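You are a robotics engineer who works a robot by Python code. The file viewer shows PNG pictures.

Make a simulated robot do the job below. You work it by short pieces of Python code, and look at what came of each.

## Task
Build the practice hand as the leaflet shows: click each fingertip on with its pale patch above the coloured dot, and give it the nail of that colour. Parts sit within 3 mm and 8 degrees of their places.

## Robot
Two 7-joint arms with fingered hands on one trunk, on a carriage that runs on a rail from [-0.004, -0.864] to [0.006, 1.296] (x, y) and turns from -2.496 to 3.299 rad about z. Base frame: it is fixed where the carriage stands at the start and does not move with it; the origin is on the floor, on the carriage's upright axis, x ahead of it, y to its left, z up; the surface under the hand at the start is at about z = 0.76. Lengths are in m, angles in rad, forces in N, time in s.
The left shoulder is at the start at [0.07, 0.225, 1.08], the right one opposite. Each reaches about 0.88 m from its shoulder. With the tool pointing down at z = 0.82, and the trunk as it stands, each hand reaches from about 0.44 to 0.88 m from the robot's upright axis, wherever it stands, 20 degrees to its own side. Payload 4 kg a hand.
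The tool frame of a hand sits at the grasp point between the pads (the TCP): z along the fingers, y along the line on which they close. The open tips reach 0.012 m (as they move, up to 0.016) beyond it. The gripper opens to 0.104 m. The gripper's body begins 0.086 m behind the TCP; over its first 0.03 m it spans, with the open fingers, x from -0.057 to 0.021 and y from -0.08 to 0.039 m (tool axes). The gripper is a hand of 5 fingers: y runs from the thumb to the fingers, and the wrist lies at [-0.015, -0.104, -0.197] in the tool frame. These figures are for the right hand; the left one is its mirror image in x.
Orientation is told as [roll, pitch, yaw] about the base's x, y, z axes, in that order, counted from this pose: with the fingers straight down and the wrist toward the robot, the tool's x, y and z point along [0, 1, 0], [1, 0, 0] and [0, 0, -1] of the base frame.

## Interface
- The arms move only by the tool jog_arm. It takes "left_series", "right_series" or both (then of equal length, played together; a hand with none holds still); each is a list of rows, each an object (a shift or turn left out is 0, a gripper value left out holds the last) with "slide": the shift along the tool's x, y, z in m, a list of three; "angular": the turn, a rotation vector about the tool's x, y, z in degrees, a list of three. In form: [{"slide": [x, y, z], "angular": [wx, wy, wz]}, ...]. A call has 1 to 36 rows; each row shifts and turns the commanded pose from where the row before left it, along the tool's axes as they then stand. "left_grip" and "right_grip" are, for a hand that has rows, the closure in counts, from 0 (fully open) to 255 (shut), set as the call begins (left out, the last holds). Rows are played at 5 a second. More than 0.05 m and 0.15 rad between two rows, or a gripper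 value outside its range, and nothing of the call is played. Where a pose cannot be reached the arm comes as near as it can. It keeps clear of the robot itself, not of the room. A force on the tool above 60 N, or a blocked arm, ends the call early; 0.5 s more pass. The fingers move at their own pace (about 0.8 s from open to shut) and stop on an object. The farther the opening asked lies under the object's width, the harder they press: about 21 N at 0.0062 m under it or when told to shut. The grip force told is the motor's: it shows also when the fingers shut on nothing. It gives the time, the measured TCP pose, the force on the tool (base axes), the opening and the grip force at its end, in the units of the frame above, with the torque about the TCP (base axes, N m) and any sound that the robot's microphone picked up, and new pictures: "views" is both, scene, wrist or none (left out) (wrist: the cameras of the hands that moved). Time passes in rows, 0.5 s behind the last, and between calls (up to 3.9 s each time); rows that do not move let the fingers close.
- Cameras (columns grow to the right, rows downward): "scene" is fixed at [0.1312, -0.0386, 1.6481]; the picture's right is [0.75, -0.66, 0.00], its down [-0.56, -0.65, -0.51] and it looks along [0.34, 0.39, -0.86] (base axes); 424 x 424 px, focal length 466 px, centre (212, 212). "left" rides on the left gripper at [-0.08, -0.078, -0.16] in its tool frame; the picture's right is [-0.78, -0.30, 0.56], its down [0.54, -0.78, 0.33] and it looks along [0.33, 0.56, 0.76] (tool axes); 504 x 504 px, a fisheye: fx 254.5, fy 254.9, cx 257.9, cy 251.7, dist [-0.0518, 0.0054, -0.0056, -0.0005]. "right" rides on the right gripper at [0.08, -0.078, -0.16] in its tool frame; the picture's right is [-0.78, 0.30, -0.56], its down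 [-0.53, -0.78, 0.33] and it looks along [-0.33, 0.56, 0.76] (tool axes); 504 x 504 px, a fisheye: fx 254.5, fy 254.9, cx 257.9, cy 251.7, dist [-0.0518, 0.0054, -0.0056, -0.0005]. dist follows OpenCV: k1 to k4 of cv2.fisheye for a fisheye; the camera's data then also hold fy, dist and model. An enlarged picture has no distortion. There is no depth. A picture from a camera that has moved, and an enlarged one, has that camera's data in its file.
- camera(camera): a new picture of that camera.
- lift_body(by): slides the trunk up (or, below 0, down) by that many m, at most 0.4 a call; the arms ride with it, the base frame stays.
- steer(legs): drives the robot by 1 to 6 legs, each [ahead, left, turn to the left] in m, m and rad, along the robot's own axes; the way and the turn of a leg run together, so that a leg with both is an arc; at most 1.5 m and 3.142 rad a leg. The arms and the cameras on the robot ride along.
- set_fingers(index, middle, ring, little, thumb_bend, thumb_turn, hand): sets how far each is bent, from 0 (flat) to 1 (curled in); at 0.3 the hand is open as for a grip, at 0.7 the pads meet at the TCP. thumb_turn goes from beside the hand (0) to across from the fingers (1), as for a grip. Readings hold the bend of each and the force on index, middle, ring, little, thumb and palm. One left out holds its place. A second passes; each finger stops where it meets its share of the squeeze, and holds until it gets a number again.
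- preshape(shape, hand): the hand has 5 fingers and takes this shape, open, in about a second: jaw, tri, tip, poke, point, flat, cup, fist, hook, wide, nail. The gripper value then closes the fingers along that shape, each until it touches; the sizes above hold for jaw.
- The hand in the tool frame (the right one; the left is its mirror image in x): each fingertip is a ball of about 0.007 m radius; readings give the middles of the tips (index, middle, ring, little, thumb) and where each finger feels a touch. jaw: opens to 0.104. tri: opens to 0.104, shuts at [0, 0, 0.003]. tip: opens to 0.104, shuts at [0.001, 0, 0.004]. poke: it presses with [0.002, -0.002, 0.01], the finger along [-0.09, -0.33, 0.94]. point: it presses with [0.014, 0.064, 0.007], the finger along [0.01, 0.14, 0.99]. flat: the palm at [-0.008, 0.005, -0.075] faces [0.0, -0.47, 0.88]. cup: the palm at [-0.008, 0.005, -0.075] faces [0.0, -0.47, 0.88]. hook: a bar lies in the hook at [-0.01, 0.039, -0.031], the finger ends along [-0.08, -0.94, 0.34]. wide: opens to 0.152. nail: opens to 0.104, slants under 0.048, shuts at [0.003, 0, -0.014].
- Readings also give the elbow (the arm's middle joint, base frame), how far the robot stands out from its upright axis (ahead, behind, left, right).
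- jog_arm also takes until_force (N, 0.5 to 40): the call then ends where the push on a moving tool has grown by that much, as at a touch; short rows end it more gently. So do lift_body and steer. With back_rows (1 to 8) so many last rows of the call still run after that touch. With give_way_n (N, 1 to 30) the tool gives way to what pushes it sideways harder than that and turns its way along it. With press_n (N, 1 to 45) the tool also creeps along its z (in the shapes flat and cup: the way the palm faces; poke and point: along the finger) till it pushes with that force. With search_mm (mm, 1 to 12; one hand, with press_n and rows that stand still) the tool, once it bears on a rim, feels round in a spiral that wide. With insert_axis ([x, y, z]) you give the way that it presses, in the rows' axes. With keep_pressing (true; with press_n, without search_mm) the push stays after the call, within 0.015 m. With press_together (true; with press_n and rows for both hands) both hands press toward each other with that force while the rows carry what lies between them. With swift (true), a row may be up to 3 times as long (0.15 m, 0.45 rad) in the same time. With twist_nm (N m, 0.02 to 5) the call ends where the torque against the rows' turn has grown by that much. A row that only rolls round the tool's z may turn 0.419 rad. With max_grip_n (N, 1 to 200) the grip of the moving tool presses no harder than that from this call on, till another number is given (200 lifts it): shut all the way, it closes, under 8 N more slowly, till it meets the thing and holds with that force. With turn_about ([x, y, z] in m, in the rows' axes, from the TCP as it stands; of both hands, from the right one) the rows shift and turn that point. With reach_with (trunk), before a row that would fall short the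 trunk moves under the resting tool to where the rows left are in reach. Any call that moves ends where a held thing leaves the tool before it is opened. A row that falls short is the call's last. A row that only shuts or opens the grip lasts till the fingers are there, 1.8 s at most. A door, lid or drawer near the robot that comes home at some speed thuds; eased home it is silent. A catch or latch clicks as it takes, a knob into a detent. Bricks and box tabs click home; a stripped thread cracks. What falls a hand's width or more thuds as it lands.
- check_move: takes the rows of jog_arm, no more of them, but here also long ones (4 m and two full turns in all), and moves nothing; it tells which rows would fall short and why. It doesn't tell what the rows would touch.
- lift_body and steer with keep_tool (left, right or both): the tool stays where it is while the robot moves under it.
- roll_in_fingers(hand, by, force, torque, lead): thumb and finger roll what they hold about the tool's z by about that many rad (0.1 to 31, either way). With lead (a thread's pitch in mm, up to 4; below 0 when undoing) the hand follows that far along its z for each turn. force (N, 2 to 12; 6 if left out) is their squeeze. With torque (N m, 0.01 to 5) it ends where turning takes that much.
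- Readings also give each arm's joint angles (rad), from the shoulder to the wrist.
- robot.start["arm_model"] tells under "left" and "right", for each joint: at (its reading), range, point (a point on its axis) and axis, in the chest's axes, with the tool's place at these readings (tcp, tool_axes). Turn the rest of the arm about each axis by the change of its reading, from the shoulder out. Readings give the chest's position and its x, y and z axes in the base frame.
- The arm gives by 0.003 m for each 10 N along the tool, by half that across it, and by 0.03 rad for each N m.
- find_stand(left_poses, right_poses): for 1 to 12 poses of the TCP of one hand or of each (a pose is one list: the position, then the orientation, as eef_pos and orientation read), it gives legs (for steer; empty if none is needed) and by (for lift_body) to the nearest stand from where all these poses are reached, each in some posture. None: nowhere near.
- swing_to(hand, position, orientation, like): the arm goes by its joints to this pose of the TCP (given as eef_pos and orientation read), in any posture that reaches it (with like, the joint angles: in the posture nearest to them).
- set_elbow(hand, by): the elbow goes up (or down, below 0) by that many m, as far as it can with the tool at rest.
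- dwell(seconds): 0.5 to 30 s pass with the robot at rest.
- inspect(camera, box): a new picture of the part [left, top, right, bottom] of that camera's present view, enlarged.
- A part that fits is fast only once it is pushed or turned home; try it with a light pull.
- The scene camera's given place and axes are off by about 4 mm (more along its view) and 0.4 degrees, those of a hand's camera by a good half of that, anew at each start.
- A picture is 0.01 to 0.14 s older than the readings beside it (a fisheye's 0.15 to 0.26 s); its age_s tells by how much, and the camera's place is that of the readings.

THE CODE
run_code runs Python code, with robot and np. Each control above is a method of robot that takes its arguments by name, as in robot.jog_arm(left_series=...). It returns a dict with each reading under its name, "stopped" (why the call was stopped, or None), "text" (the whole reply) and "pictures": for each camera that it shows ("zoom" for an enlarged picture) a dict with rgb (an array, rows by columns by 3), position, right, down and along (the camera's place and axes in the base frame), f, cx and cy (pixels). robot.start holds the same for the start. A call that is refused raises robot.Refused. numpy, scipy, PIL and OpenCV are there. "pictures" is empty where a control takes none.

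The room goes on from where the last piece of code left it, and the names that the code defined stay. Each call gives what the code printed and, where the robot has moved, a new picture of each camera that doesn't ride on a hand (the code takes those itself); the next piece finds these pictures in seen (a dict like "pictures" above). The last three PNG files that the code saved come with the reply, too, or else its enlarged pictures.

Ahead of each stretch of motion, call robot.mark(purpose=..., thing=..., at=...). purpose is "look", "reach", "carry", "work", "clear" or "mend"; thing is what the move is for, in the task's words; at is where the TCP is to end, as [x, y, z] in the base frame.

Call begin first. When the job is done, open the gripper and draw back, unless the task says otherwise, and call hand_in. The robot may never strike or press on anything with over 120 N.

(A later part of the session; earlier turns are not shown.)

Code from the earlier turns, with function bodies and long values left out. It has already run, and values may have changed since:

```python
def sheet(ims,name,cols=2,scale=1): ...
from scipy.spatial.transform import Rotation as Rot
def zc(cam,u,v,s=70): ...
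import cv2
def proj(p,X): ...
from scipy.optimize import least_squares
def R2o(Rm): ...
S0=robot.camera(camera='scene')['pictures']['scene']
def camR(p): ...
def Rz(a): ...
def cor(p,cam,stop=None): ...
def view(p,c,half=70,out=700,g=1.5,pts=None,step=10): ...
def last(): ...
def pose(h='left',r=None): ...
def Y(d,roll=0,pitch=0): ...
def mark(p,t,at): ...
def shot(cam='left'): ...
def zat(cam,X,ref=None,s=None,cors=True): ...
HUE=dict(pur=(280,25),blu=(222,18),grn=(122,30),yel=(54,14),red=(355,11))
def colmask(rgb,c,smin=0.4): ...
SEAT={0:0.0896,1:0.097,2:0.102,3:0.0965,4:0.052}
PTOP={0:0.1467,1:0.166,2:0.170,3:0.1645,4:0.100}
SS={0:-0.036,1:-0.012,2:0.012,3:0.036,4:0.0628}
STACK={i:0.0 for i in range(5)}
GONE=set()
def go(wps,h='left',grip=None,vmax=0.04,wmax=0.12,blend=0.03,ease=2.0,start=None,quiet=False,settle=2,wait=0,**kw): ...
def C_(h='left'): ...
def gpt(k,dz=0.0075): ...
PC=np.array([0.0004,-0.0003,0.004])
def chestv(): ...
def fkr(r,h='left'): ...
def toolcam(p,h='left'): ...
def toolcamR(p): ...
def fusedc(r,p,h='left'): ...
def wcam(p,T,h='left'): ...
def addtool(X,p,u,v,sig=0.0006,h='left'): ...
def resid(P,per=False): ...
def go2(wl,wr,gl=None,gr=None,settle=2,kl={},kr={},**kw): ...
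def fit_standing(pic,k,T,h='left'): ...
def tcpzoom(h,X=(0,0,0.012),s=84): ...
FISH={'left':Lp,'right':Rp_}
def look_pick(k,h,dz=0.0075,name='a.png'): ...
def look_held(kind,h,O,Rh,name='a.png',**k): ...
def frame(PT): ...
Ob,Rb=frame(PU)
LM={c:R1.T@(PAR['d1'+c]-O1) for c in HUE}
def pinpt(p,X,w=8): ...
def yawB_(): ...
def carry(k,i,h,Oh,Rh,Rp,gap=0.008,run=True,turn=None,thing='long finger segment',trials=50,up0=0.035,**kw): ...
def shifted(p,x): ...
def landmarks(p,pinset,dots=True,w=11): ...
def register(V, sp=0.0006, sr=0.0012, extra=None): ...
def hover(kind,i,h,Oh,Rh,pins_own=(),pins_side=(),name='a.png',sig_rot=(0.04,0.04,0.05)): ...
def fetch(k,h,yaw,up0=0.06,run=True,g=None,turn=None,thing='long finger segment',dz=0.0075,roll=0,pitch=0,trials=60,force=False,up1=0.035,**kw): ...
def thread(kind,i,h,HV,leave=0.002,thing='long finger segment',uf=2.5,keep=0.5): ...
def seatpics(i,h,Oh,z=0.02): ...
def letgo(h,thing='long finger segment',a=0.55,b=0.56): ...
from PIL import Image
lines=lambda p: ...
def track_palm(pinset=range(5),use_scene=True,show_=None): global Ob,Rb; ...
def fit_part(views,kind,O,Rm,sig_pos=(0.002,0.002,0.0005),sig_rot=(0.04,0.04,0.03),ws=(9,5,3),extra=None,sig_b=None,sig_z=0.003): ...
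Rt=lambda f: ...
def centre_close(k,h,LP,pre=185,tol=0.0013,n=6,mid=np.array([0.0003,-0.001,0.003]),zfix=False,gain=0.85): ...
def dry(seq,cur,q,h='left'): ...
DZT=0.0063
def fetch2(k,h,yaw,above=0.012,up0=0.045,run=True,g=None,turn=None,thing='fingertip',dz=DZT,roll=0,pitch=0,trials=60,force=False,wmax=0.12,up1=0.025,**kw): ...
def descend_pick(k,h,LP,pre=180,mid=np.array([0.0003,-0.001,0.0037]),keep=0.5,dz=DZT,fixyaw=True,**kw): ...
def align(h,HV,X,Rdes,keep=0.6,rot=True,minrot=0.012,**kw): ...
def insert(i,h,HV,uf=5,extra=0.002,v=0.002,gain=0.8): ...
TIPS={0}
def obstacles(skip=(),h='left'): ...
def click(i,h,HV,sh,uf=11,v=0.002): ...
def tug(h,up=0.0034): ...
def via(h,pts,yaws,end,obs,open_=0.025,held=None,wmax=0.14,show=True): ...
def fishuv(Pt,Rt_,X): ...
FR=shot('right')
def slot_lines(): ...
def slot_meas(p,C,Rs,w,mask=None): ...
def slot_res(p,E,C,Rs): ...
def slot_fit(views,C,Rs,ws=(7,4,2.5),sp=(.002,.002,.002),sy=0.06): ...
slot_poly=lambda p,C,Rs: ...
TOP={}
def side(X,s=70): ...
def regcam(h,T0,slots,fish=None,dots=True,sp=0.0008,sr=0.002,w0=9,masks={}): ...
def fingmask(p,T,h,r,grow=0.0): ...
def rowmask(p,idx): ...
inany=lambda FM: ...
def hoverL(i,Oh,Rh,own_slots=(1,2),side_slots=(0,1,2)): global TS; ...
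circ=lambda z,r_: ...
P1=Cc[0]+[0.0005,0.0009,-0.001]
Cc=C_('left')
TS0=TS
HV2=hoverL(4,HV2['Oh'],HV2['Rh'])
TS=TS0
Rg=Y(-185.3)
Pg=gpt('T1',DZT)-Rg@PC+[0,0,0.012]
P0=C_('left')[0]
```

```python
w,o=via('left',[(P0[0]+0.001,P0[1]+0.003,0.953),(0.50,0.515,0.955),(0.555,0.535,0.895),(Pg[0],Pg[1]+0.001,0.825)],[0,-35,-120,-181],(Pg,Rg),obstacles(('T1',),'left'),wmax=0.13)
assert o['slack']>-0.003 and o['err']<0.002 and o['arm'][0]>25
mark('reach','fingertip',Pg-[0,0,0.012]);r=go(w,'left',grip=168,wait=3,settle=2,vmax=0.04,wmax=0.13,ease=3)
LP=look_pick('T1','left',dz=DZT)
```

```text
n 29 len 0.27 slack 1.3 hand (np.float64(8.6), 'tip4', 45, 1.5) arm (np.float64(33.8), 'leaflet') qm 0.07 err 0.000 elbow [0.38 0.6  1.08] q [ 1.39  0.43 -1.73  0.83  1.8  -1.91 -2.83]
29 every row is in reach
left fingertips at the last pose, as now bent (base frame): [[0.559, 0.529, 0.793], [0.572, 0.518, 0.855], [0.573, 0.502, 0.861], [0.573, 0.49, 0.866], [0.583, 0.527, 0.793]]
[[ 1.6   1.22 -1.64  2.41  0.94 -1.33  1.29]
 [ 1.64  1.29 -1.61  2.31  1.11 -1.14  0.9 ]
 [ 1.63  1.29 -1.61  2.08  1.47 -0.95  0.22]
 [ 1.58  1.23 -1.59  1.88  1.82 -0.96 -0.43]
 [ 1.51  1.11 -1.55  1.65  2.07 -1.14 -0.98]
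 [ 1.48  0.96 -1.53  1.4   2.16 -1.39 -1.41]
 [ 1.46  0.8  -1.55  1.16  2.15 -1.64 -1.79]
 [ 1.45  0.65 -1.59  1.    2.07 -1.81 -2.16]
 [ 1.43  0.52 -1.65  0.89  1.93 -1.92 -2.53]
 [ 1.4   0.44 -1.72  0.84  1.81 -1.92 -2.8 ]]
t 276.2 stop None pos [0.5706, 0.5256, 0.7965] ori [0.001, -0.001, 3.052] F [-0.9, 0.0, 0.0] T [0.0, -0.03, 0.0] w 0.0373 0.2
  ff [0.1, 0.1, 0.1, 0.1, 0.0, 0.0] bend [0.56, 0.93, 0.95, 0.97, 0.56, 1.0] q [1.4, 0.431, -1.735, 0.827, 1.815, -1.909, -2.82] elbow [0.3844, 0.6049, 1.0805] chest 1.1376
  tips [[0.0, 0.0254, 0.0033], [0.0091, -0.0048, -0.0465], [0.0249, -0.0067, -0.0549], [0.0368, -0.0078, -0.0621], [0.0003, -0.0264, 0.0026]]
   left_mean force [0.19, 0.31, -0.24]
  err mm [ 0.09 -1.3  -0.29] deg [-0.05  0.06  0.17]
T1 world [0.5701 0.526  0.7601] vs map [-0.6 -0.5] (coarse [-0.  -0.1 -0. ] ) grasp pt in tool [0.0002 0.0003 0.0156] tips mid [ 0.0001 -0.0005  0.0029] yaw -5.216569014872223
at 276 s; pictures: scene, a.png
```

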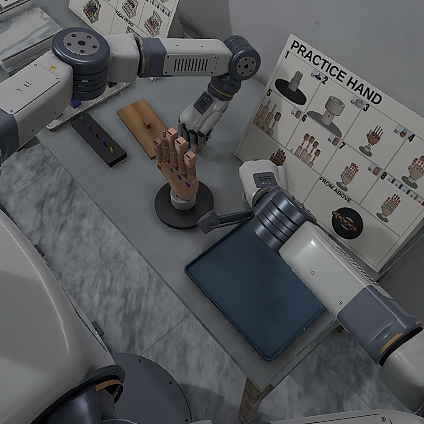

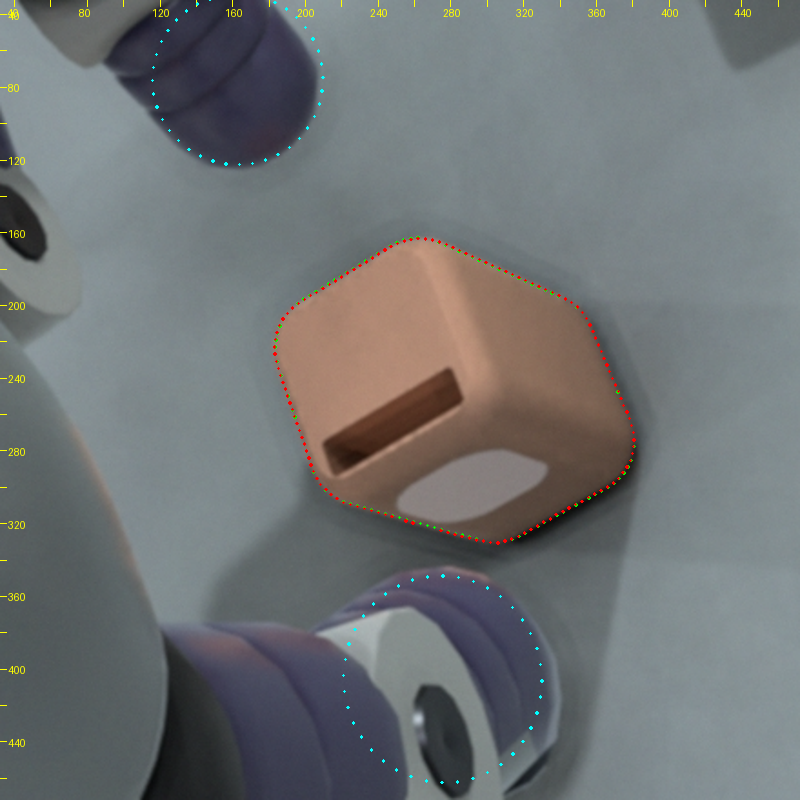

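```python
LP=descend_pick('T1','left',LP,mid=np.array([-0.0005,-0.0006,0.0034]),keep=0.6)
Oh,Rh=centre_close('T1','left',LP,pre=190,tol=0.002,n=12,mid=np.array([-0.0005,-0.0006,0.003]),gain=1.0)
print('patch dir in tool',Rh[:,0],'axis',Rh[:,2])
FL=shot('left');TL=fusedc(last(),FL,'left');fl=wcam(FL,TL,'left')
NX={'yel':(0.405,0.638,0.79),'blu':(0.405,0.669,0.79),'red':(0.405,0.70,0.79),'pur':(0.405,0.731,0.79),'grn':(0.405,0.762,0.79)}
NV={c:[wcam(zc('left',*proj(fl,np.array(X)),60),TL,'left'),cor(zat('scene',np.array(X),ref=S0,s=60),'scene'),side(np.array(X),60)] for c,X in NX.items()}
sheet([view(NV[c][j],proj(NV[c][j],np.array(NX[c])),(90,60,60)[j],380) for j in range(3) for c in NX],'c.png',5,1)
```

```text
yaw error deg 0.2
t 277.4 stop None pos [0.5685, 0.5259, 0.7827] ori [0.001, -0.001, 3.054] F [-0.4, 0.0, -0.7] T [-0.03, -0.01, 0.01] w 0.0311 0.2
  ff [0.1, 0.0, 0.0, 0.0, 0.0, 0.0] bend [0.58, 0.93, 0.95, 0.96, 0.58, 1.0] q [1.377, 0.426, -1.733, 0.819, 1.805, -1.89, -2.824] elbow [0.3835, 0.605, 1.0748] chest 1.1375
  tips [[0.0003, 0.0218, 0.004], [0.0091, -0.0048, -0.0465], [0.0249, -0.0067, -0.0549], [0.0368, -0.0078, -0.0621], [0.0006, -0.0239, 0.0032]]
  err mm [-1.1   0.12 -1.81] deg [-0.05  0.06  0.28]
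T1 world [0.5693 0.5266 0.7602] vs map [-1.4  0.1] (coarse [ 0.1 -0.1 -0. ] ) grasp pt in tool [-0.0011 -0.0006  0.0023] tips mid [ 0.0004 -0.0011  0.0036] yaw -5.244076263793408
t 278.9 stop None pos [0.5686, 0.526, 0.7828] ori [0.001, -0.001, 3.054] F [0.0, 0.1, -0.8] T [0.02, 0.0, 0.02] w 0.0147 12.0
  ff [10.5, 0.1, 0.0, 0.1, 10.6, 0.0] bend [0.65, 0.96, 0.98, 1.0, 0.66, 1.0] q [1.377, 0.426, -1.733, 0.819, 1.805, -1.89, -2.824] elbow [0.3844, 0.6045, 1.0765] chest 1.1375
  tips [[-0.0004, 0.0142, 0.0039], [0.0075, -0.0032, -0.0516], [0.0253, -0.0071, -0.06], [0.0357, -0.0083, -0.0655], [-0.0001, -0.0126, 0.0031]]
   left_mean force [-0.22, 0.18, 0.21]
   left_touch [[-0.0005, 0.0096, 0.0033], None, None, None, [0.0004, -0.0068, 0.0031]]
held [-0.0017  0.0009  0.0228] moved [-0.6  1.4 -0.2] turn [ 0.  -0.5  1.1] sd [0.0003 0.0002 0.0004 0.0073 0.0079 0.0104]
patch dir in tool [ 0.0239 -0.9997 -0.0003] axis [ 0.0106  0.0005 -0.9999]
at 279 s; pictures: scene, a.png, b.png, c.png
```

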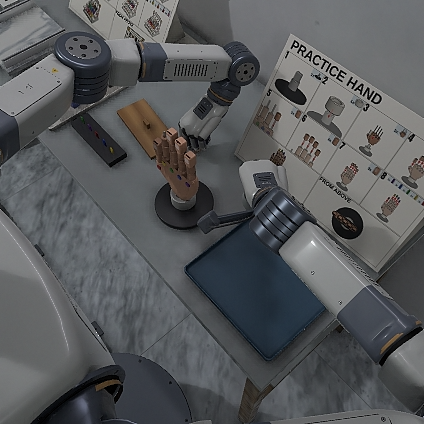

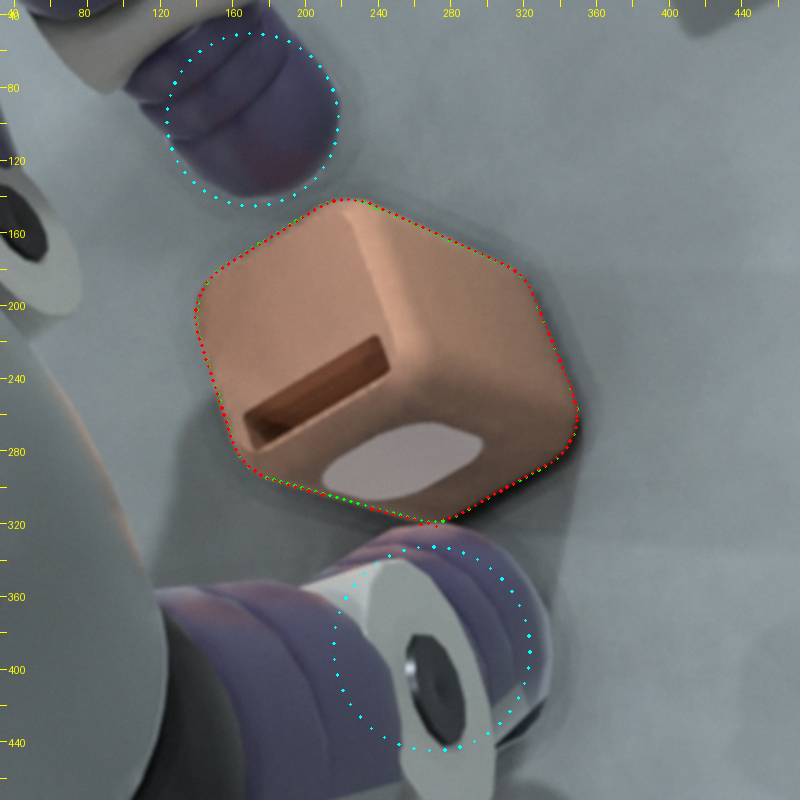

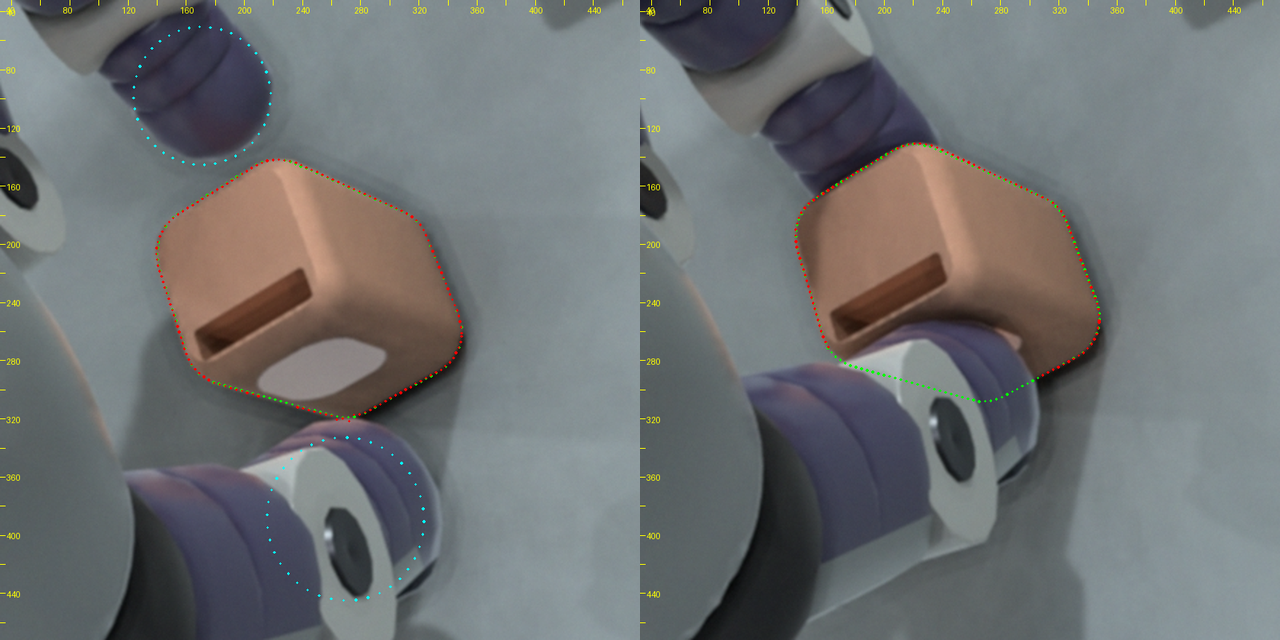

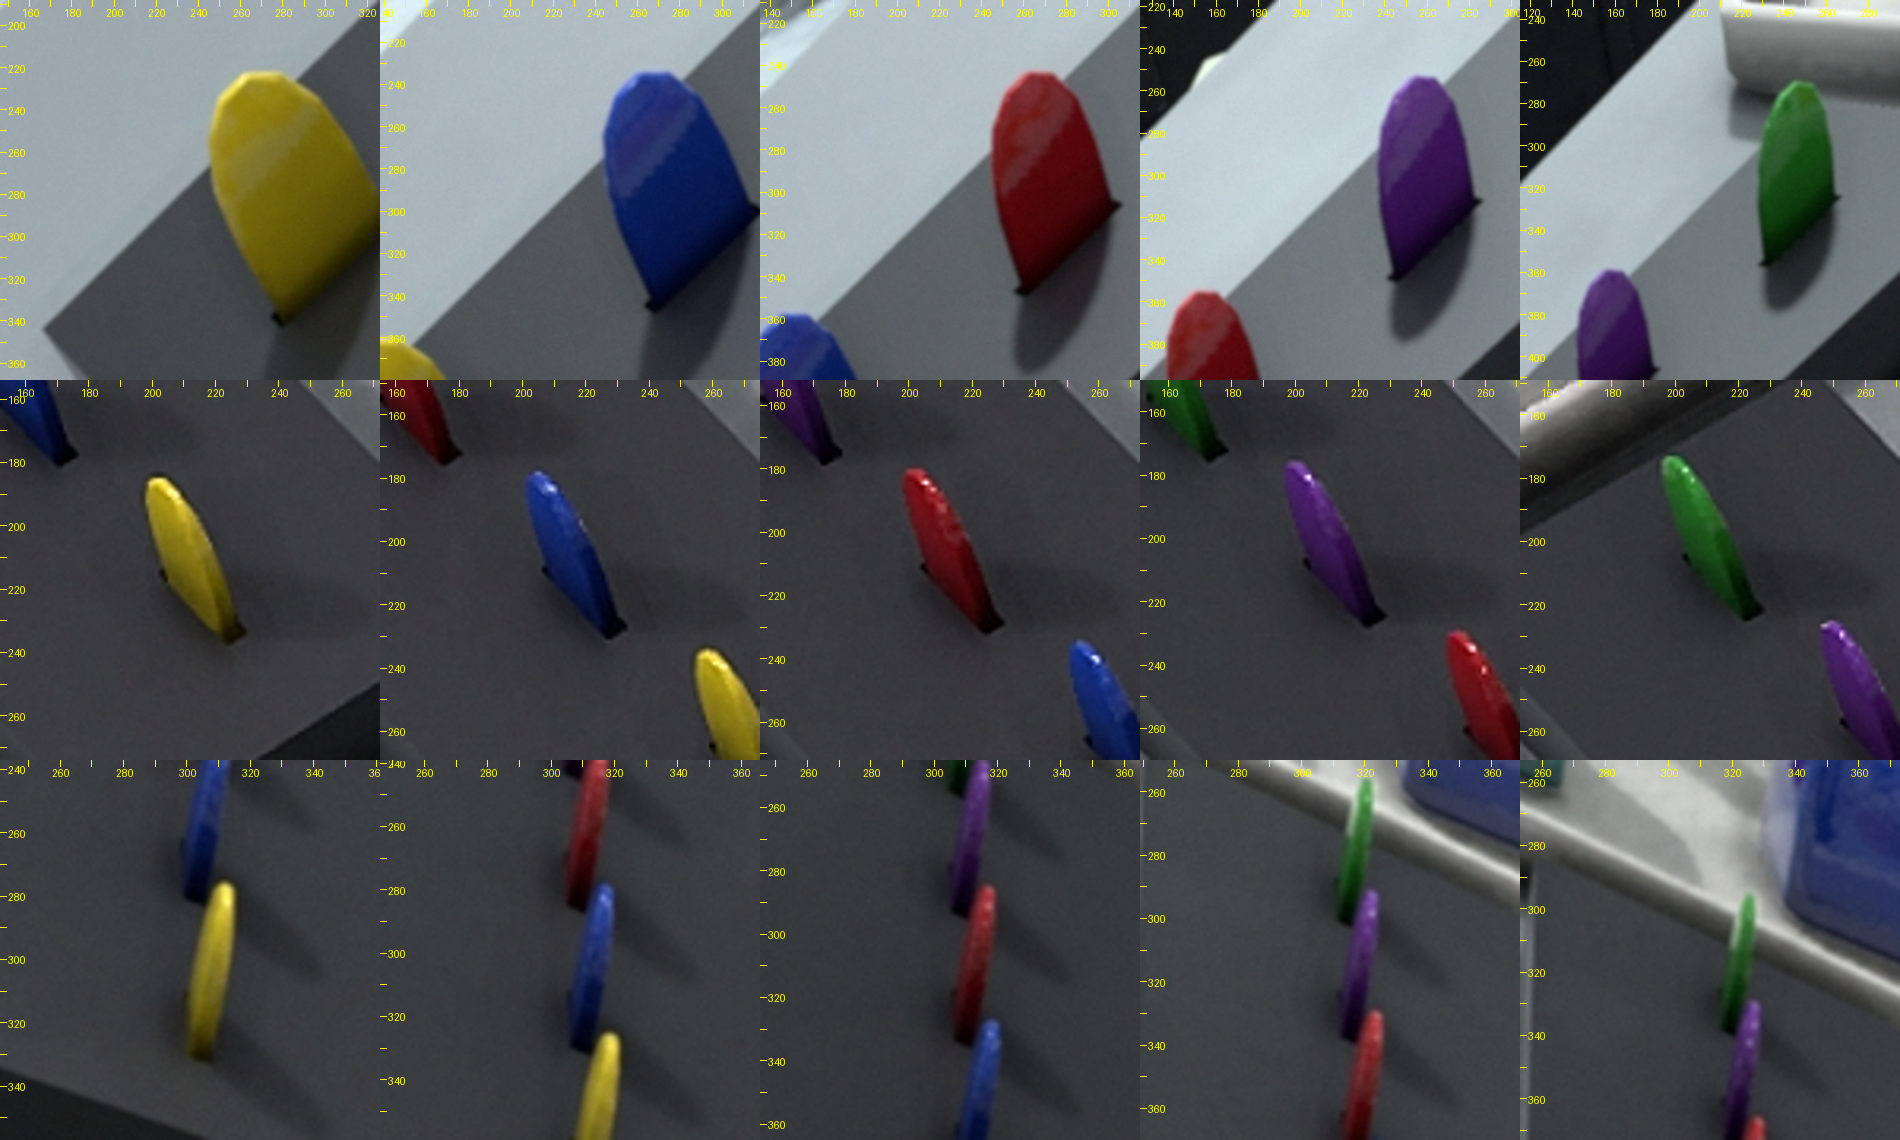

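```python
def track2(slots=(0,1,2),w0=9,pins=()):
    global Ob,Rb,TS
    cen=np.mean([TOP[i][0] for i in slots],0) if slots else None
    Vs={i:cor(zat('scene',TOP[i][0],ref=S0,s=70),'scene') for i in slots};pd=cor(zat('scene',np.r_[Ob[:2],0.92],ref=S0,s=70),'scene');ods=landmarks(pd,(),True)
    fw=wcam(FR,TS,'right');Vr={i:zc('right',*proj(fw,TOP[i][0]),80) for i in slots};zd=zc('right',*proj(fw,Ob+Rb@LM['grn']),90);odr=landmarks(wcam(zd,TS,'right'),(),True)
    def un(x):
        D=Rot.from_rotvec(x[2:5]).as_matrix();O=Ob+np.r_[x[:2],0];return O,D,{i:(O+D@(TOP[i][0]-Ob),D@TOP[i][1]) for i in TOP},(TS[0]+x[5:8],Rot.from_rotvec(x[8:]).as_matrix()@TS[1])
    x=np.zeros(11)
    for w_ in(w0,5,3):
        O,D,TP,T_=un(x);Es={i:slot_meas(Vs[i],*TP[i],w_*.7) for i in slots};Er={i:slot_meas(wcam(Vr[i],T_,'right'),*TP[i],w_) for i in slots}
        def rr(x):
            O,D,TP,T_=un(x);pr_=wcam(zd,T_,'right');dd=lambda p,od:[(proj(p,O+D@Rb@LM[k])-v)*np.linalg.norm(O+Rb@LM[k]-p['position'])/p['f'] for k,v in od.items()]
            return [slot_res(Vs[i],Es[i],*TP[i]) for i in slots],[slot_res(wcam(Vr[i],T_,'right'),Er[i],*TP[i]) for i in slots],dd(pd,ods),dd(pr_,odr)
        def f(x): a,b,c,d=rr(x);return np.concatenate([e/0.0003 for e in a+b]+[e/0.0003 for e in c+d]+[x/([.0007,.0007,.006,.006,.02]+[.0005]*3+[.0015]*3)])
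        x=least_squares(f,x,loss='soft_l1',x_scale=1e-3).x
    a,b,c,d=rr(x);O,D,TP,T_=un(x);rms=lambda L_:[round(float(np.sqrt((e**2).mean()))*1e3,2) if len(e) else None for e in L_]
    print('palm',np.round(x[:2]*1e3,2),np.round(np.degrees(x[2:5]),2),'cam',np.round(x[5:]*1e3,1),'res',rms(a),rms(b),rms(c),rms(d),'slots moved',{i:np.round((TP[i][0]-TOP[i][0])*1e3,1).tolist() for i in TOP})
    Ob=O;Rb=D@Rb;TOP.update(TP);TS=T_;print(' yaw',round(yawB_(),2),'tilt',np.round(np.degrees(Rb[:2,2]),2))
track2()
pl=wcam(zc('left',*proj(fl,Ob+Rb@LM[3]),70),TL,'left');psn=cor(zat('scene',Ob+Rb@LM[3],ref=S0,s=70),'scene')
C=Ob+Rb@np.array([0,SS[4],SEAT[4]+STACK[4]]);TOP[4]=(C,Rb@Rz(np.pi))
LMw=np.array([Ob+Rb@LM[k] for k in LM]);sheet([view(p_,proj(p_,LMw[3]-[0,0,0.02]),s_,750,pts=[(proj(p_,LMw),'cyan')]+[(slot_poly(p_,*TOP[i]),'lime') for i in TOP]) for p_,s_ in((pl,240),(psn,110))],'a.png',2,1)
Rp=Rb@Rz(np.pi)@Rh.T;print(np.degrees(R2o(Rp)));GONE.add('T1')
Ph=Ob+Rb@LM[3]+[0,0,0.007]-Rp@Oh;held=np.array([Oh+Rh[:,2]*z for z in(0.009,0.018)]);P0=C_('left')[0]
w,o=via('left',[(P0[0],P0[1],0.82),(0.555,0.525,0.91),(0.51,0.495,1.00),(Ph[0]+0.003,Ph[1]+0.006,1.033)],[-182,-120,-45,-2],(Ph,Rp),obstacles((),'left'),open_=0.015,held=held,wmax=0.13)
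```

```text
palm [-0.21  0.3 ] [-0.   -0.03  0.8 ] cam [ 0.1  0.1  0.  -0.3  0.8 -0.3] res [0.06, 0.06, 0.04] [0.04, 0.07, 0.07] [0.07, 0.02, 0.03, 0.06, 0.13] [0.16, 0.09, 0.12, 0.1, 0.05] slots moved {0: [0.2, 0.3, 0.0], 1: [-0.2, 0.3, 0.0], 2: [-0.5, 0.3, -0.0]}
 yaw 1.76 tilt [ 0.01 -0.  ]
[ 0.6106 -0.0164  3.1303]
n 29 len 0.33 slack 2.8 hand (np.float64(23.8), 'leaflet', 0, 0.5) arm (np.float64(32.0), 'leaflet') qm 0.08 err 0.000 elbow [0.24 0.77 1.19] q [ 1.87  1.1  -1.64  2.4   1.17 -1.48  1.37]
29 every row is in reach
left fingertips at the last pose, as now bent (base frame): [[0.458, 0.463, 1.004], [0.441, 0.47, 1.06], [0.436, 0.487, 1.068], [0.434, 0.498, 1.074], [0.431, 0.462, 1.005]]
[[ 1.38  0.43 -1.73  0.82  1.81 -1.9  -2.82]
 [ 1.43  0.51 -1.66  0.89  1.92 -1.92 -2.56]
 [ 1.45  0.63 -1.59  1.    2.06 -1.83 -2.18]
 [ 1.48  0.78 -1.54  1.16  2.15 -1.67 -1.8 ]
 [ 1.51  0.93 -1.53  1.39  2.17 -1.43 -1.4 ]
 [ 1.57  1.07 -1.54  1.64  2.09 -1.2  -0.95]
 [ 1.67  1.18 -1.58  1.86  1.87 -1.04 -0.41]
 [ 1.77  1.23 -1.61  2.08  1.57 -1.04  0.23]
 [ 1.86  1.21 -1.6   2.28  1.32 -1.25  0.87]
 [ 1.88  1.11 -1.62  2.4   1.2  -1.47  1.33]]
at 279 s; pictures: scene, a.png
```

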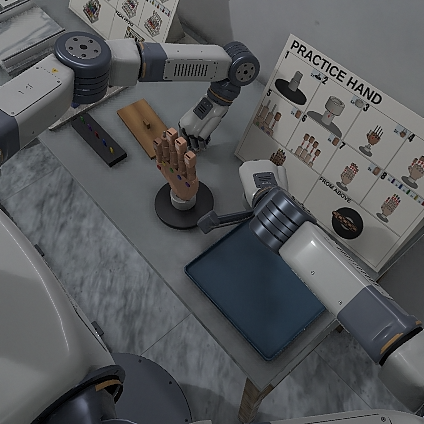

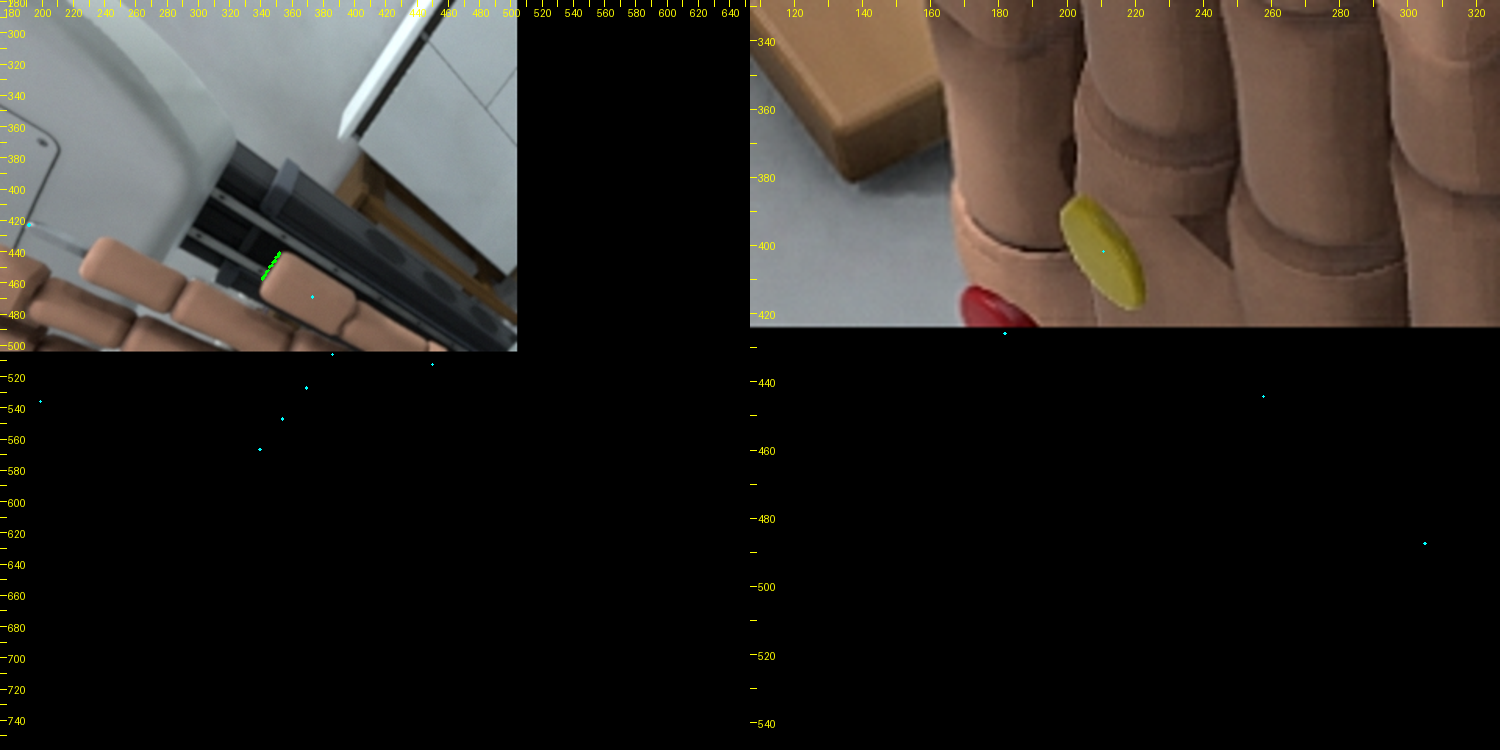

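```python
assert o['slack']>-0.003 and o['err']<0.002 and o['arm'][0]>25
psn0=cor(zat('scene',Ob+Rb@LM[3],ref=S0,s=70),'scene');print('index pin in scene, px off',pinpt(psn0,Ob+Rb@LM[3],6)-proj(psn0,Ob+Rb@LM[3]))
mark('carry','fingertip',Ph-[0,0,0.019]);r=go(w,'left',vmax=0.04,wmax=0.13,ease=3)
HV=hoverL(3,Oh,Rh)
```

```text
index pin in scene, px off [ 0.2203 -0.569 ]
t 285.3 stop None pos [0.4426, 0.4637, 1.0078] ori [0.009, -0.002, 0.059] F [-0.3, 0.4, -0.2] T [0.01, 0.02, -0.04] w 0.0127 12.1
  ff [10.4, 0.0, 0.1, 0.0, 10.4, 0.0] bend [0.64, 1.0, 1.0, 1.0, 0.66, 1.0] q [1.864, 1.1, -1.625, 2.405, 1.178, -1.487, 1.379] elbow [0.2386, 0.7741, 1.1871] chest 1.1383
  tips [[-0.0001, 0.0143, 0.0042], [0.0081, -0.0024, -0.0588], [0.0259, -0.006, -0.0654], [0.0373, -0.005, -0.0702], [-0.0001, -0.0126, 0.0031]]
   left_mean force [-0.02, -0.13, -0.02]
   left_touch [[0.0005, 0.0098, 0.0035], None, None, None, [-0.0004, -0.0083, 0.0024]]
  err mm [-1.49  0.52 -0.27] deg [-0.09 -0.1   0.25]
left reg [ 0.5 -0.2 -0.2  1.  -1.4  0.2] slots {1: (24, 0.04), 2: (24, 0.03)} dots {'pur': [-0.1, -0.2], 'blu': [0.1, -0.2], 'grn': [-0.3, -0.0], 'yel': [-0.0, -0.3], 'red': [-0.2, 0.2]}
right reg [-0.1 -0.1  0.2 -0.  -0.6  0. ] slots {0: (24, 0.04), 1: (24, 0.04), 2: (24, 0.06)} dots {'pur': [0.1, -0.1], 'blu': [0.1, 0.1], 'grn': [-0.1, 0.1], 'yel': [0.3, 0.1], 'red': [-0.2, -0.1]}
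size bias mm [-0.04  0.06] own z -0.39
bottom - pin top mm [-1.3   0.09  7.11] tilt [ 0.7 -0.8] yaw 183.1 n [105, 69] sd [ 0.1  0.1  0.1  7.6  7.2 11.5] vs prior [-0.8 -0.1  0.9]
at 285 s; pictures: scene, a.png
```

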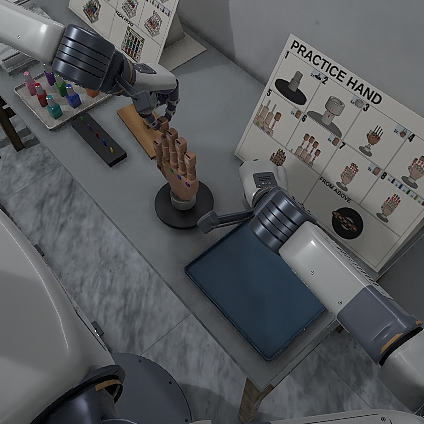

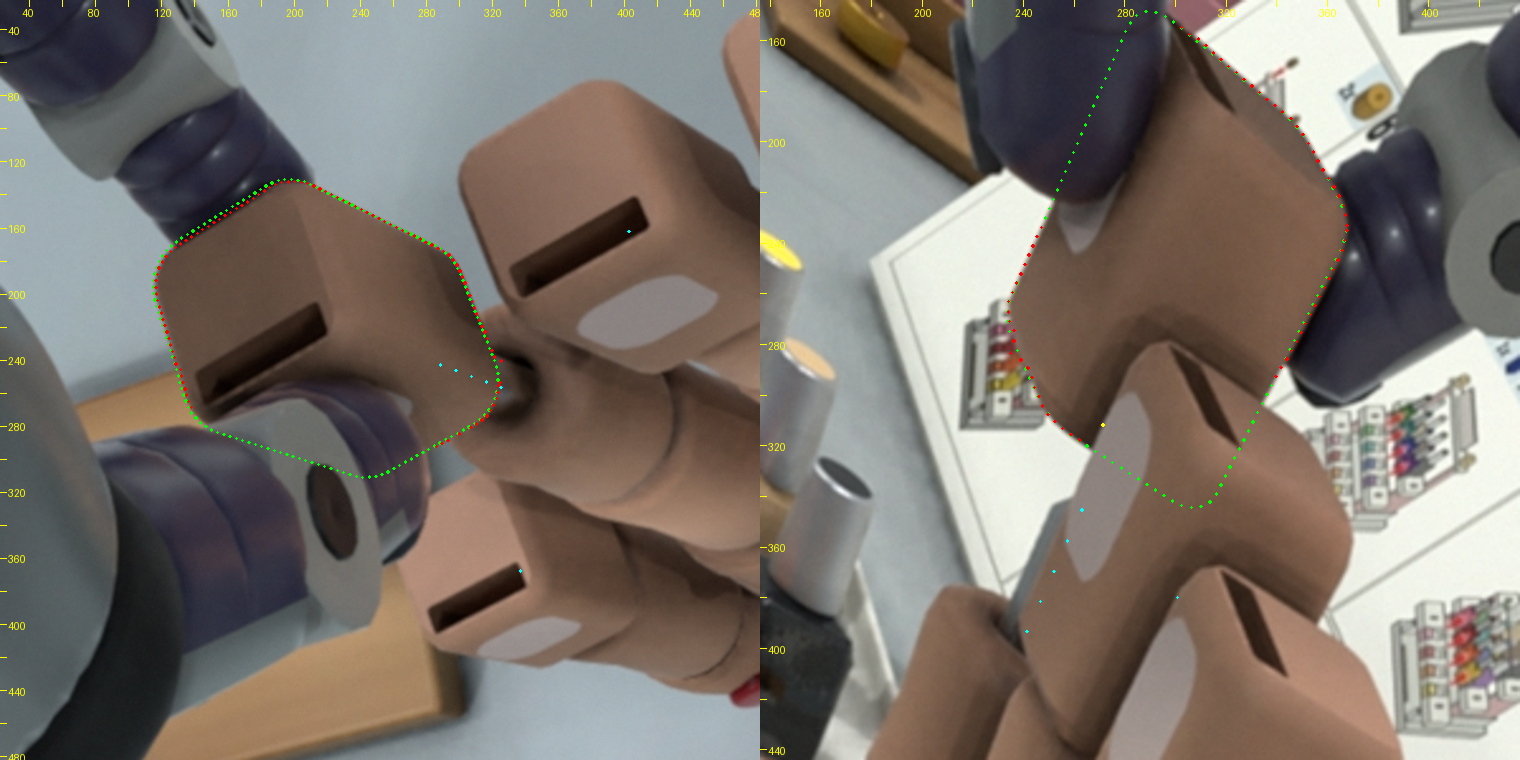

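```python
po4=wcam(zc('left',*proj(wcam(FISH['left'],HV['T'],'left'),TOP[4][0]),70),HV['T'],'left');ps4=side(TOP[4][0],70)
C2,R2,Es,rs=slot_fit([(po4,None),(ps4,inany(rowmask(ps4,range(4))))],*TOP[4]);print(np.round((C2-TOP[4][0])*1e3,2),np.round(np.degrees(np.arctan2(R2[1,0],R2[0,0]))%360,1),rs,[len(E) for E in Es]);TOP[4]=(C2,R2)
sheet([view(p_,proj(p_,C2),70,450,pts=[(slot_poly(p_,C2,R2),'lime'),(E[:,:2],'red')]) for p_,E in zip((po4,ps4),Es)],'b.png',2,1)
def click(i,h,HV,sh,uf=11,v=0.002,g=14,over=0.0075):
    Cc=C_(h);d=HV['d'];Pm=pose(h)[0];P1=Cc[0]+[sh[0],sh[1],-0.001];dep=d[2]+0.0114;zs=Pm[2]-dep
    r=go([(P1,Cc[1]),(np.r_[P1[:2],zs-over],Cc[1])],h,vmax=v,blend=0,ease=0.01,settle=0,until_force=uf,max_grip_n=g)
    print('seat tcp z',round(zs,4),'above seat mm',round((pose(h)[0][2]-zs)*1e3,1),'heard',r.get('heard'));return r
mark('work','fingertip',pose('left')[0]-[0,0,0.019])
r=click(3,'left',HV,(0.0008,-0.0002),uf=13.5,g=17,over=0.0105)
TS0=TS;HV2=hoverL(3,HV['Oh'],HV['Rh']);TS=TS0
```

```text
[ 0.32  0.27 -0.71] 182.6 [0.04, 0.05] [24, 24]
t 289.0 stop stopped in row 15 (left hand): the force on the tool changed by as much as was asked; the commanded pose now lies on the row's line, as far along as the tool got pos [0.4458, 0.4636, 0.9872] ori [0.009, -0.01, 0.056] F [-1.3, 1.1, 5.0] T [-0.02, 0.0, -0.01] w 0.0132 16.7
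  ff [16.8, 0.0, 0.0, 0.1, 17.3, 0.1] bend [0.66, 1.0, 1.0, 1.0, 0.66, 1.0] q [1.806, 1.103, -1.648, 2.417, 1.094, -1.461, 1.401] elbow [0.2389, 0.7741, 1.1792] chest 1.1388
  tips [[-0.001, 0.0137, 0.003], [0.0081, -0.0024, -0.0588], [0.0249, -0.0034, -0.0645], [0.0373, -0.005, -0.0702], [-0.0001, -0.0126, 0.0031]]
   left_touch [[-0.0007, 0.0088, 0.0028], None, None, None, [0.0001, -0.0086, 0.0035]]
   heard snap
  err mm [0.91 0.62 8.41] deg [-0.06 -0.56  0.08]
seat tcp z 0.9893 above seat mm -2.1 heard snap
left reg [-0.6  0.5 -1.   5.4 -0.5 14.5] slots {1: (20, 0.1), 2: (16, 0.08)} dots {'pur': [-0.5, -0.4], 'blu': [-0.2, -0.1], 'grn': [-0.4, 0.1], 'yel': [-0.2, 0.2], 'red': [0.1, 0.5]}
right reg [ 1.   2.2  1.1 -9.1  0.5 11.7] slots {0: (24, 0.06), 1: (24, 0.09), 2: (24, 0.25)} dots {'pur': [0.3, 0.0], 'blu': [0.2, 0.1], 'grn': [-0.1, 0.2], 'yel': [-0.0, -0.1], 'red': [-0.6, -0.5]}
size bias mm [-0.01  0.01] own z -0.08
bottom - pin top mm [  0.46   1.04 -12.91] tilt [-1.5 -1.7] yaw 183.9 n [77, 26] sd [ 0.3  0.2  0.2 12.3 18.2 14.5] vs prior [-0.4 -0.1  1. ]
at 289 s; pictures: scene, b.png, a.png
```

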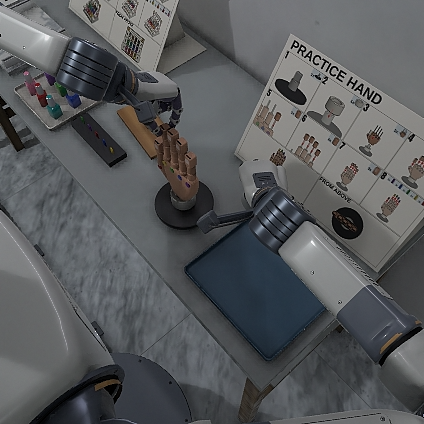

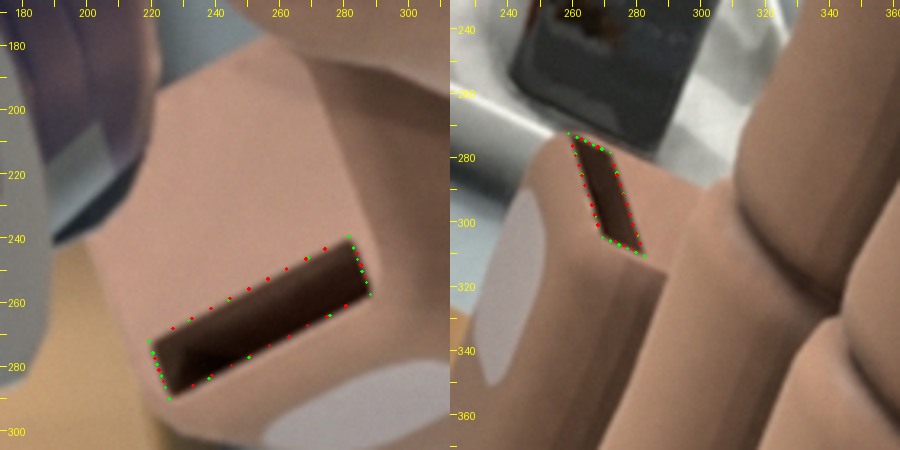

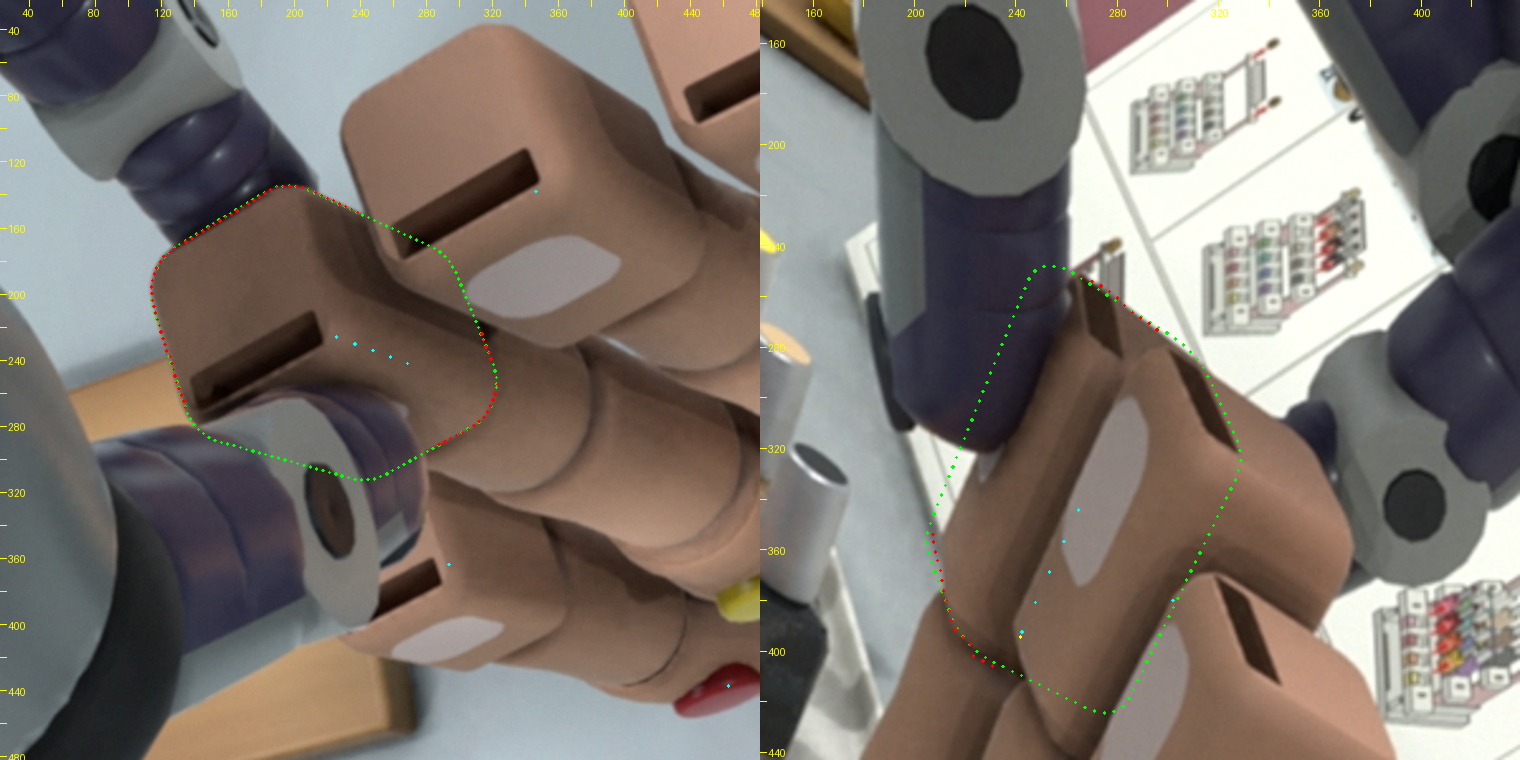

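```python
r=tug('left',0.0038);print(r['left_contact_force'])
TIPS.add(3);STACK[3]=PTOP[3]-SEAT[3]-0.0126+0.027;STACK[4]-=0.0007
print(HUE)
ims=[]
for c in NX:
    p_=NV[c][0];X0=np.array([0.405,NX[c][1],0.79]);ys=np.linspace(0.014,-0.014,280);zs_=np.linspace(0.014,-0.014,280)
    G=np.array([[X0+[0,-y,z] for y in ys] for z in zs_]).reshape(-1,3);uv=proj(p_,G).astype(np.float32).reshape(280,280,2)
    ims.append(Image.fromarray(cv2.remap(p_['rgb'],uv[...,0],uv[...,1],cv2.INTER_CUBIC)))
sheet(ims,'a.png',5,1.3)
```

```text
getcmd? 0.005213990059209195 8
pull [0.28, 0.85, -0.93] rose mm 2.1 None
[-0.1, 1.0, -1.3]
{'pur': (280, 25), 'blu': (222, 18), 'grn': (122, 30), 'yel': (54, 14), 'red': (355, 11)}
at 291 s; pictures: scene, a.png
```

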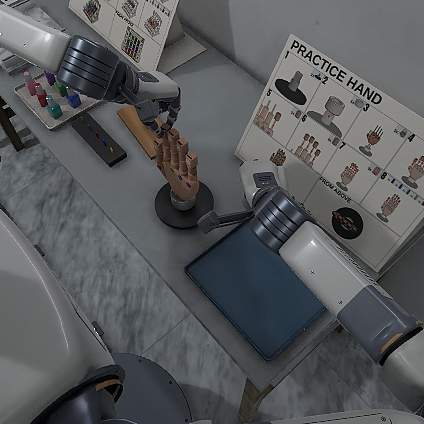

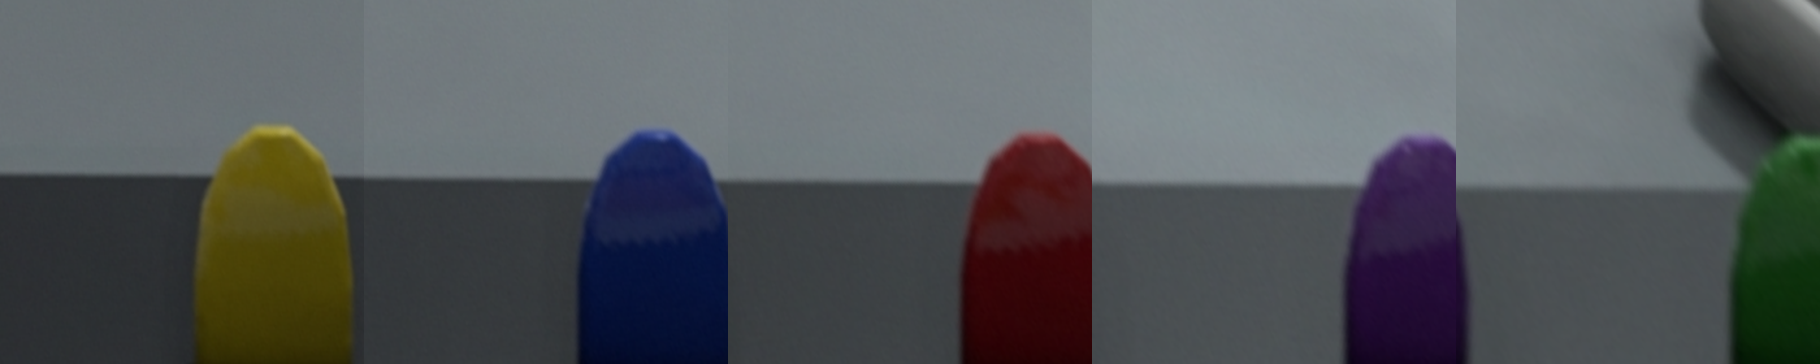

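```python
from scipy import ndimage as ndi
def cblob(p,c,uv,smin=0.45):
    m=colmask(p['rgb'],c,smin);lab,n=ndi.label(m);best=None
    for j in range(1,n+1):
        ys,xs=np.nonzero(lab==j)
        if len(xs)<60: continue
        d=np.hypot(xs.mean()-uv[0],ys.mean()-uv[1])
        if best is None or d<best[0]: best=(d,lab==j,np.array([xs.mean(),ys.mean()]))
    return best[1:]
NC={}
for c in NX:
    A=np.zeros((3,3));b=np.zeros(3);rs=[]
    for p_ in NV[c]:
        m,uv=cblob(p_,c,proj(p_,np.array(NX[c])-[0,0.008,0.006]));d=camR(p_)@np.array([(uv[0]-p_['cx'])/p_['f'],(uv[1]-p_['cy'])/p_['f'],1]);d/=np.linalg.norm(d);M=np.eye(3)-np.outer(d,d);A+=M;b+=M@p_['position'];rs.append((M,p_['position']))
    X=np.linalg.solve(A,b);NC[c]=X;print(c,np.round(X,4),[round(np.linalg.norm(M@(X-o_))*1e3,2) for M,o_ in rs])
ims=[]
for c in NX:
    p_=NV[c][0];X0=NC[c];ys=np.linspace(0.014,-0.014,281);zs_=np.linspace(0.014,-0.014,281)
    G=np.array([[X0+[0,-y,z] for y in ys] for z in zs_]).reshape(-1,3);uv=proj(p_,G).astype(np.float32).reshape(281,281,2)
    im=cv2.remap(p_['rgb'],uv[...,0],uv[...,1],cv2.INTER_CUBIC);ims.append(Image.fromarray(np.clip(im*1.6,0,255).astype(np.uint8)))
    m=colmask(im,c,0.3);rows_=np.nonzero(m.sum(1)>5)[0];print(c,'z top,bottom',X0[2]+zs_[rows_[0]],X0[2]+zs_[rows_[-1]],'widths',[int(m[rows_[0]+k].sum()) for k in(3,10,20,30,45,60,80,100,120,140,160)])
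sheet(ims,'a.png',5,1.3)
```

```text
yel [0.4077 0.6443 0.7847] [np.float64(0.45), np.float64(0.46), np.float64(0.27)]
blu [0.4081 0.6764 0.7847] [np.float64(0.32), np.float64(0.33), np.float64(0.22)]
red [0.4085 0.7082 0.7848] [np.float64(0.38), np.float64(0.56), np.float64(0.26)]
pur [0.4089 0.7401 0.7846] [np.float64(0.53), np.float64(0.59), np.float64(0.21)]
grn [0.4094 0.772  0.7837] [np.float64(1.3), np.float64(0.21), np.float64(1.15)]
yel z top,bottom 0.7959611421312657 0.7753611421312657 widths [33, 49, 71, 81, 97, 108, 114, 119, 123, 122, 122]
blu z top,bottom 0.7959508321092553 0.7711508321092554 widths [32, 48, 71, 81, 98, 108, 115, 120, 123, 123, 122]
red z top,bottom 0.7958098227143111 0.7755098227143111 widths [33, 49, 71, 82, 96, 107, 114, 119, 121, 121, 120]
pur z top,bottom 0.7957363981194554 0.7755363981194554 widths [34, 51, 72, 82, 97, 107, 113, 119, 121, 120, 119]
grn z top,bottom 0.7965271566888966 0.7753271566888966 widths [31, 46, 64, 80, 91, 103, 111, 116, 121, 122, 121]
at 291 s; pictures: a.png
```

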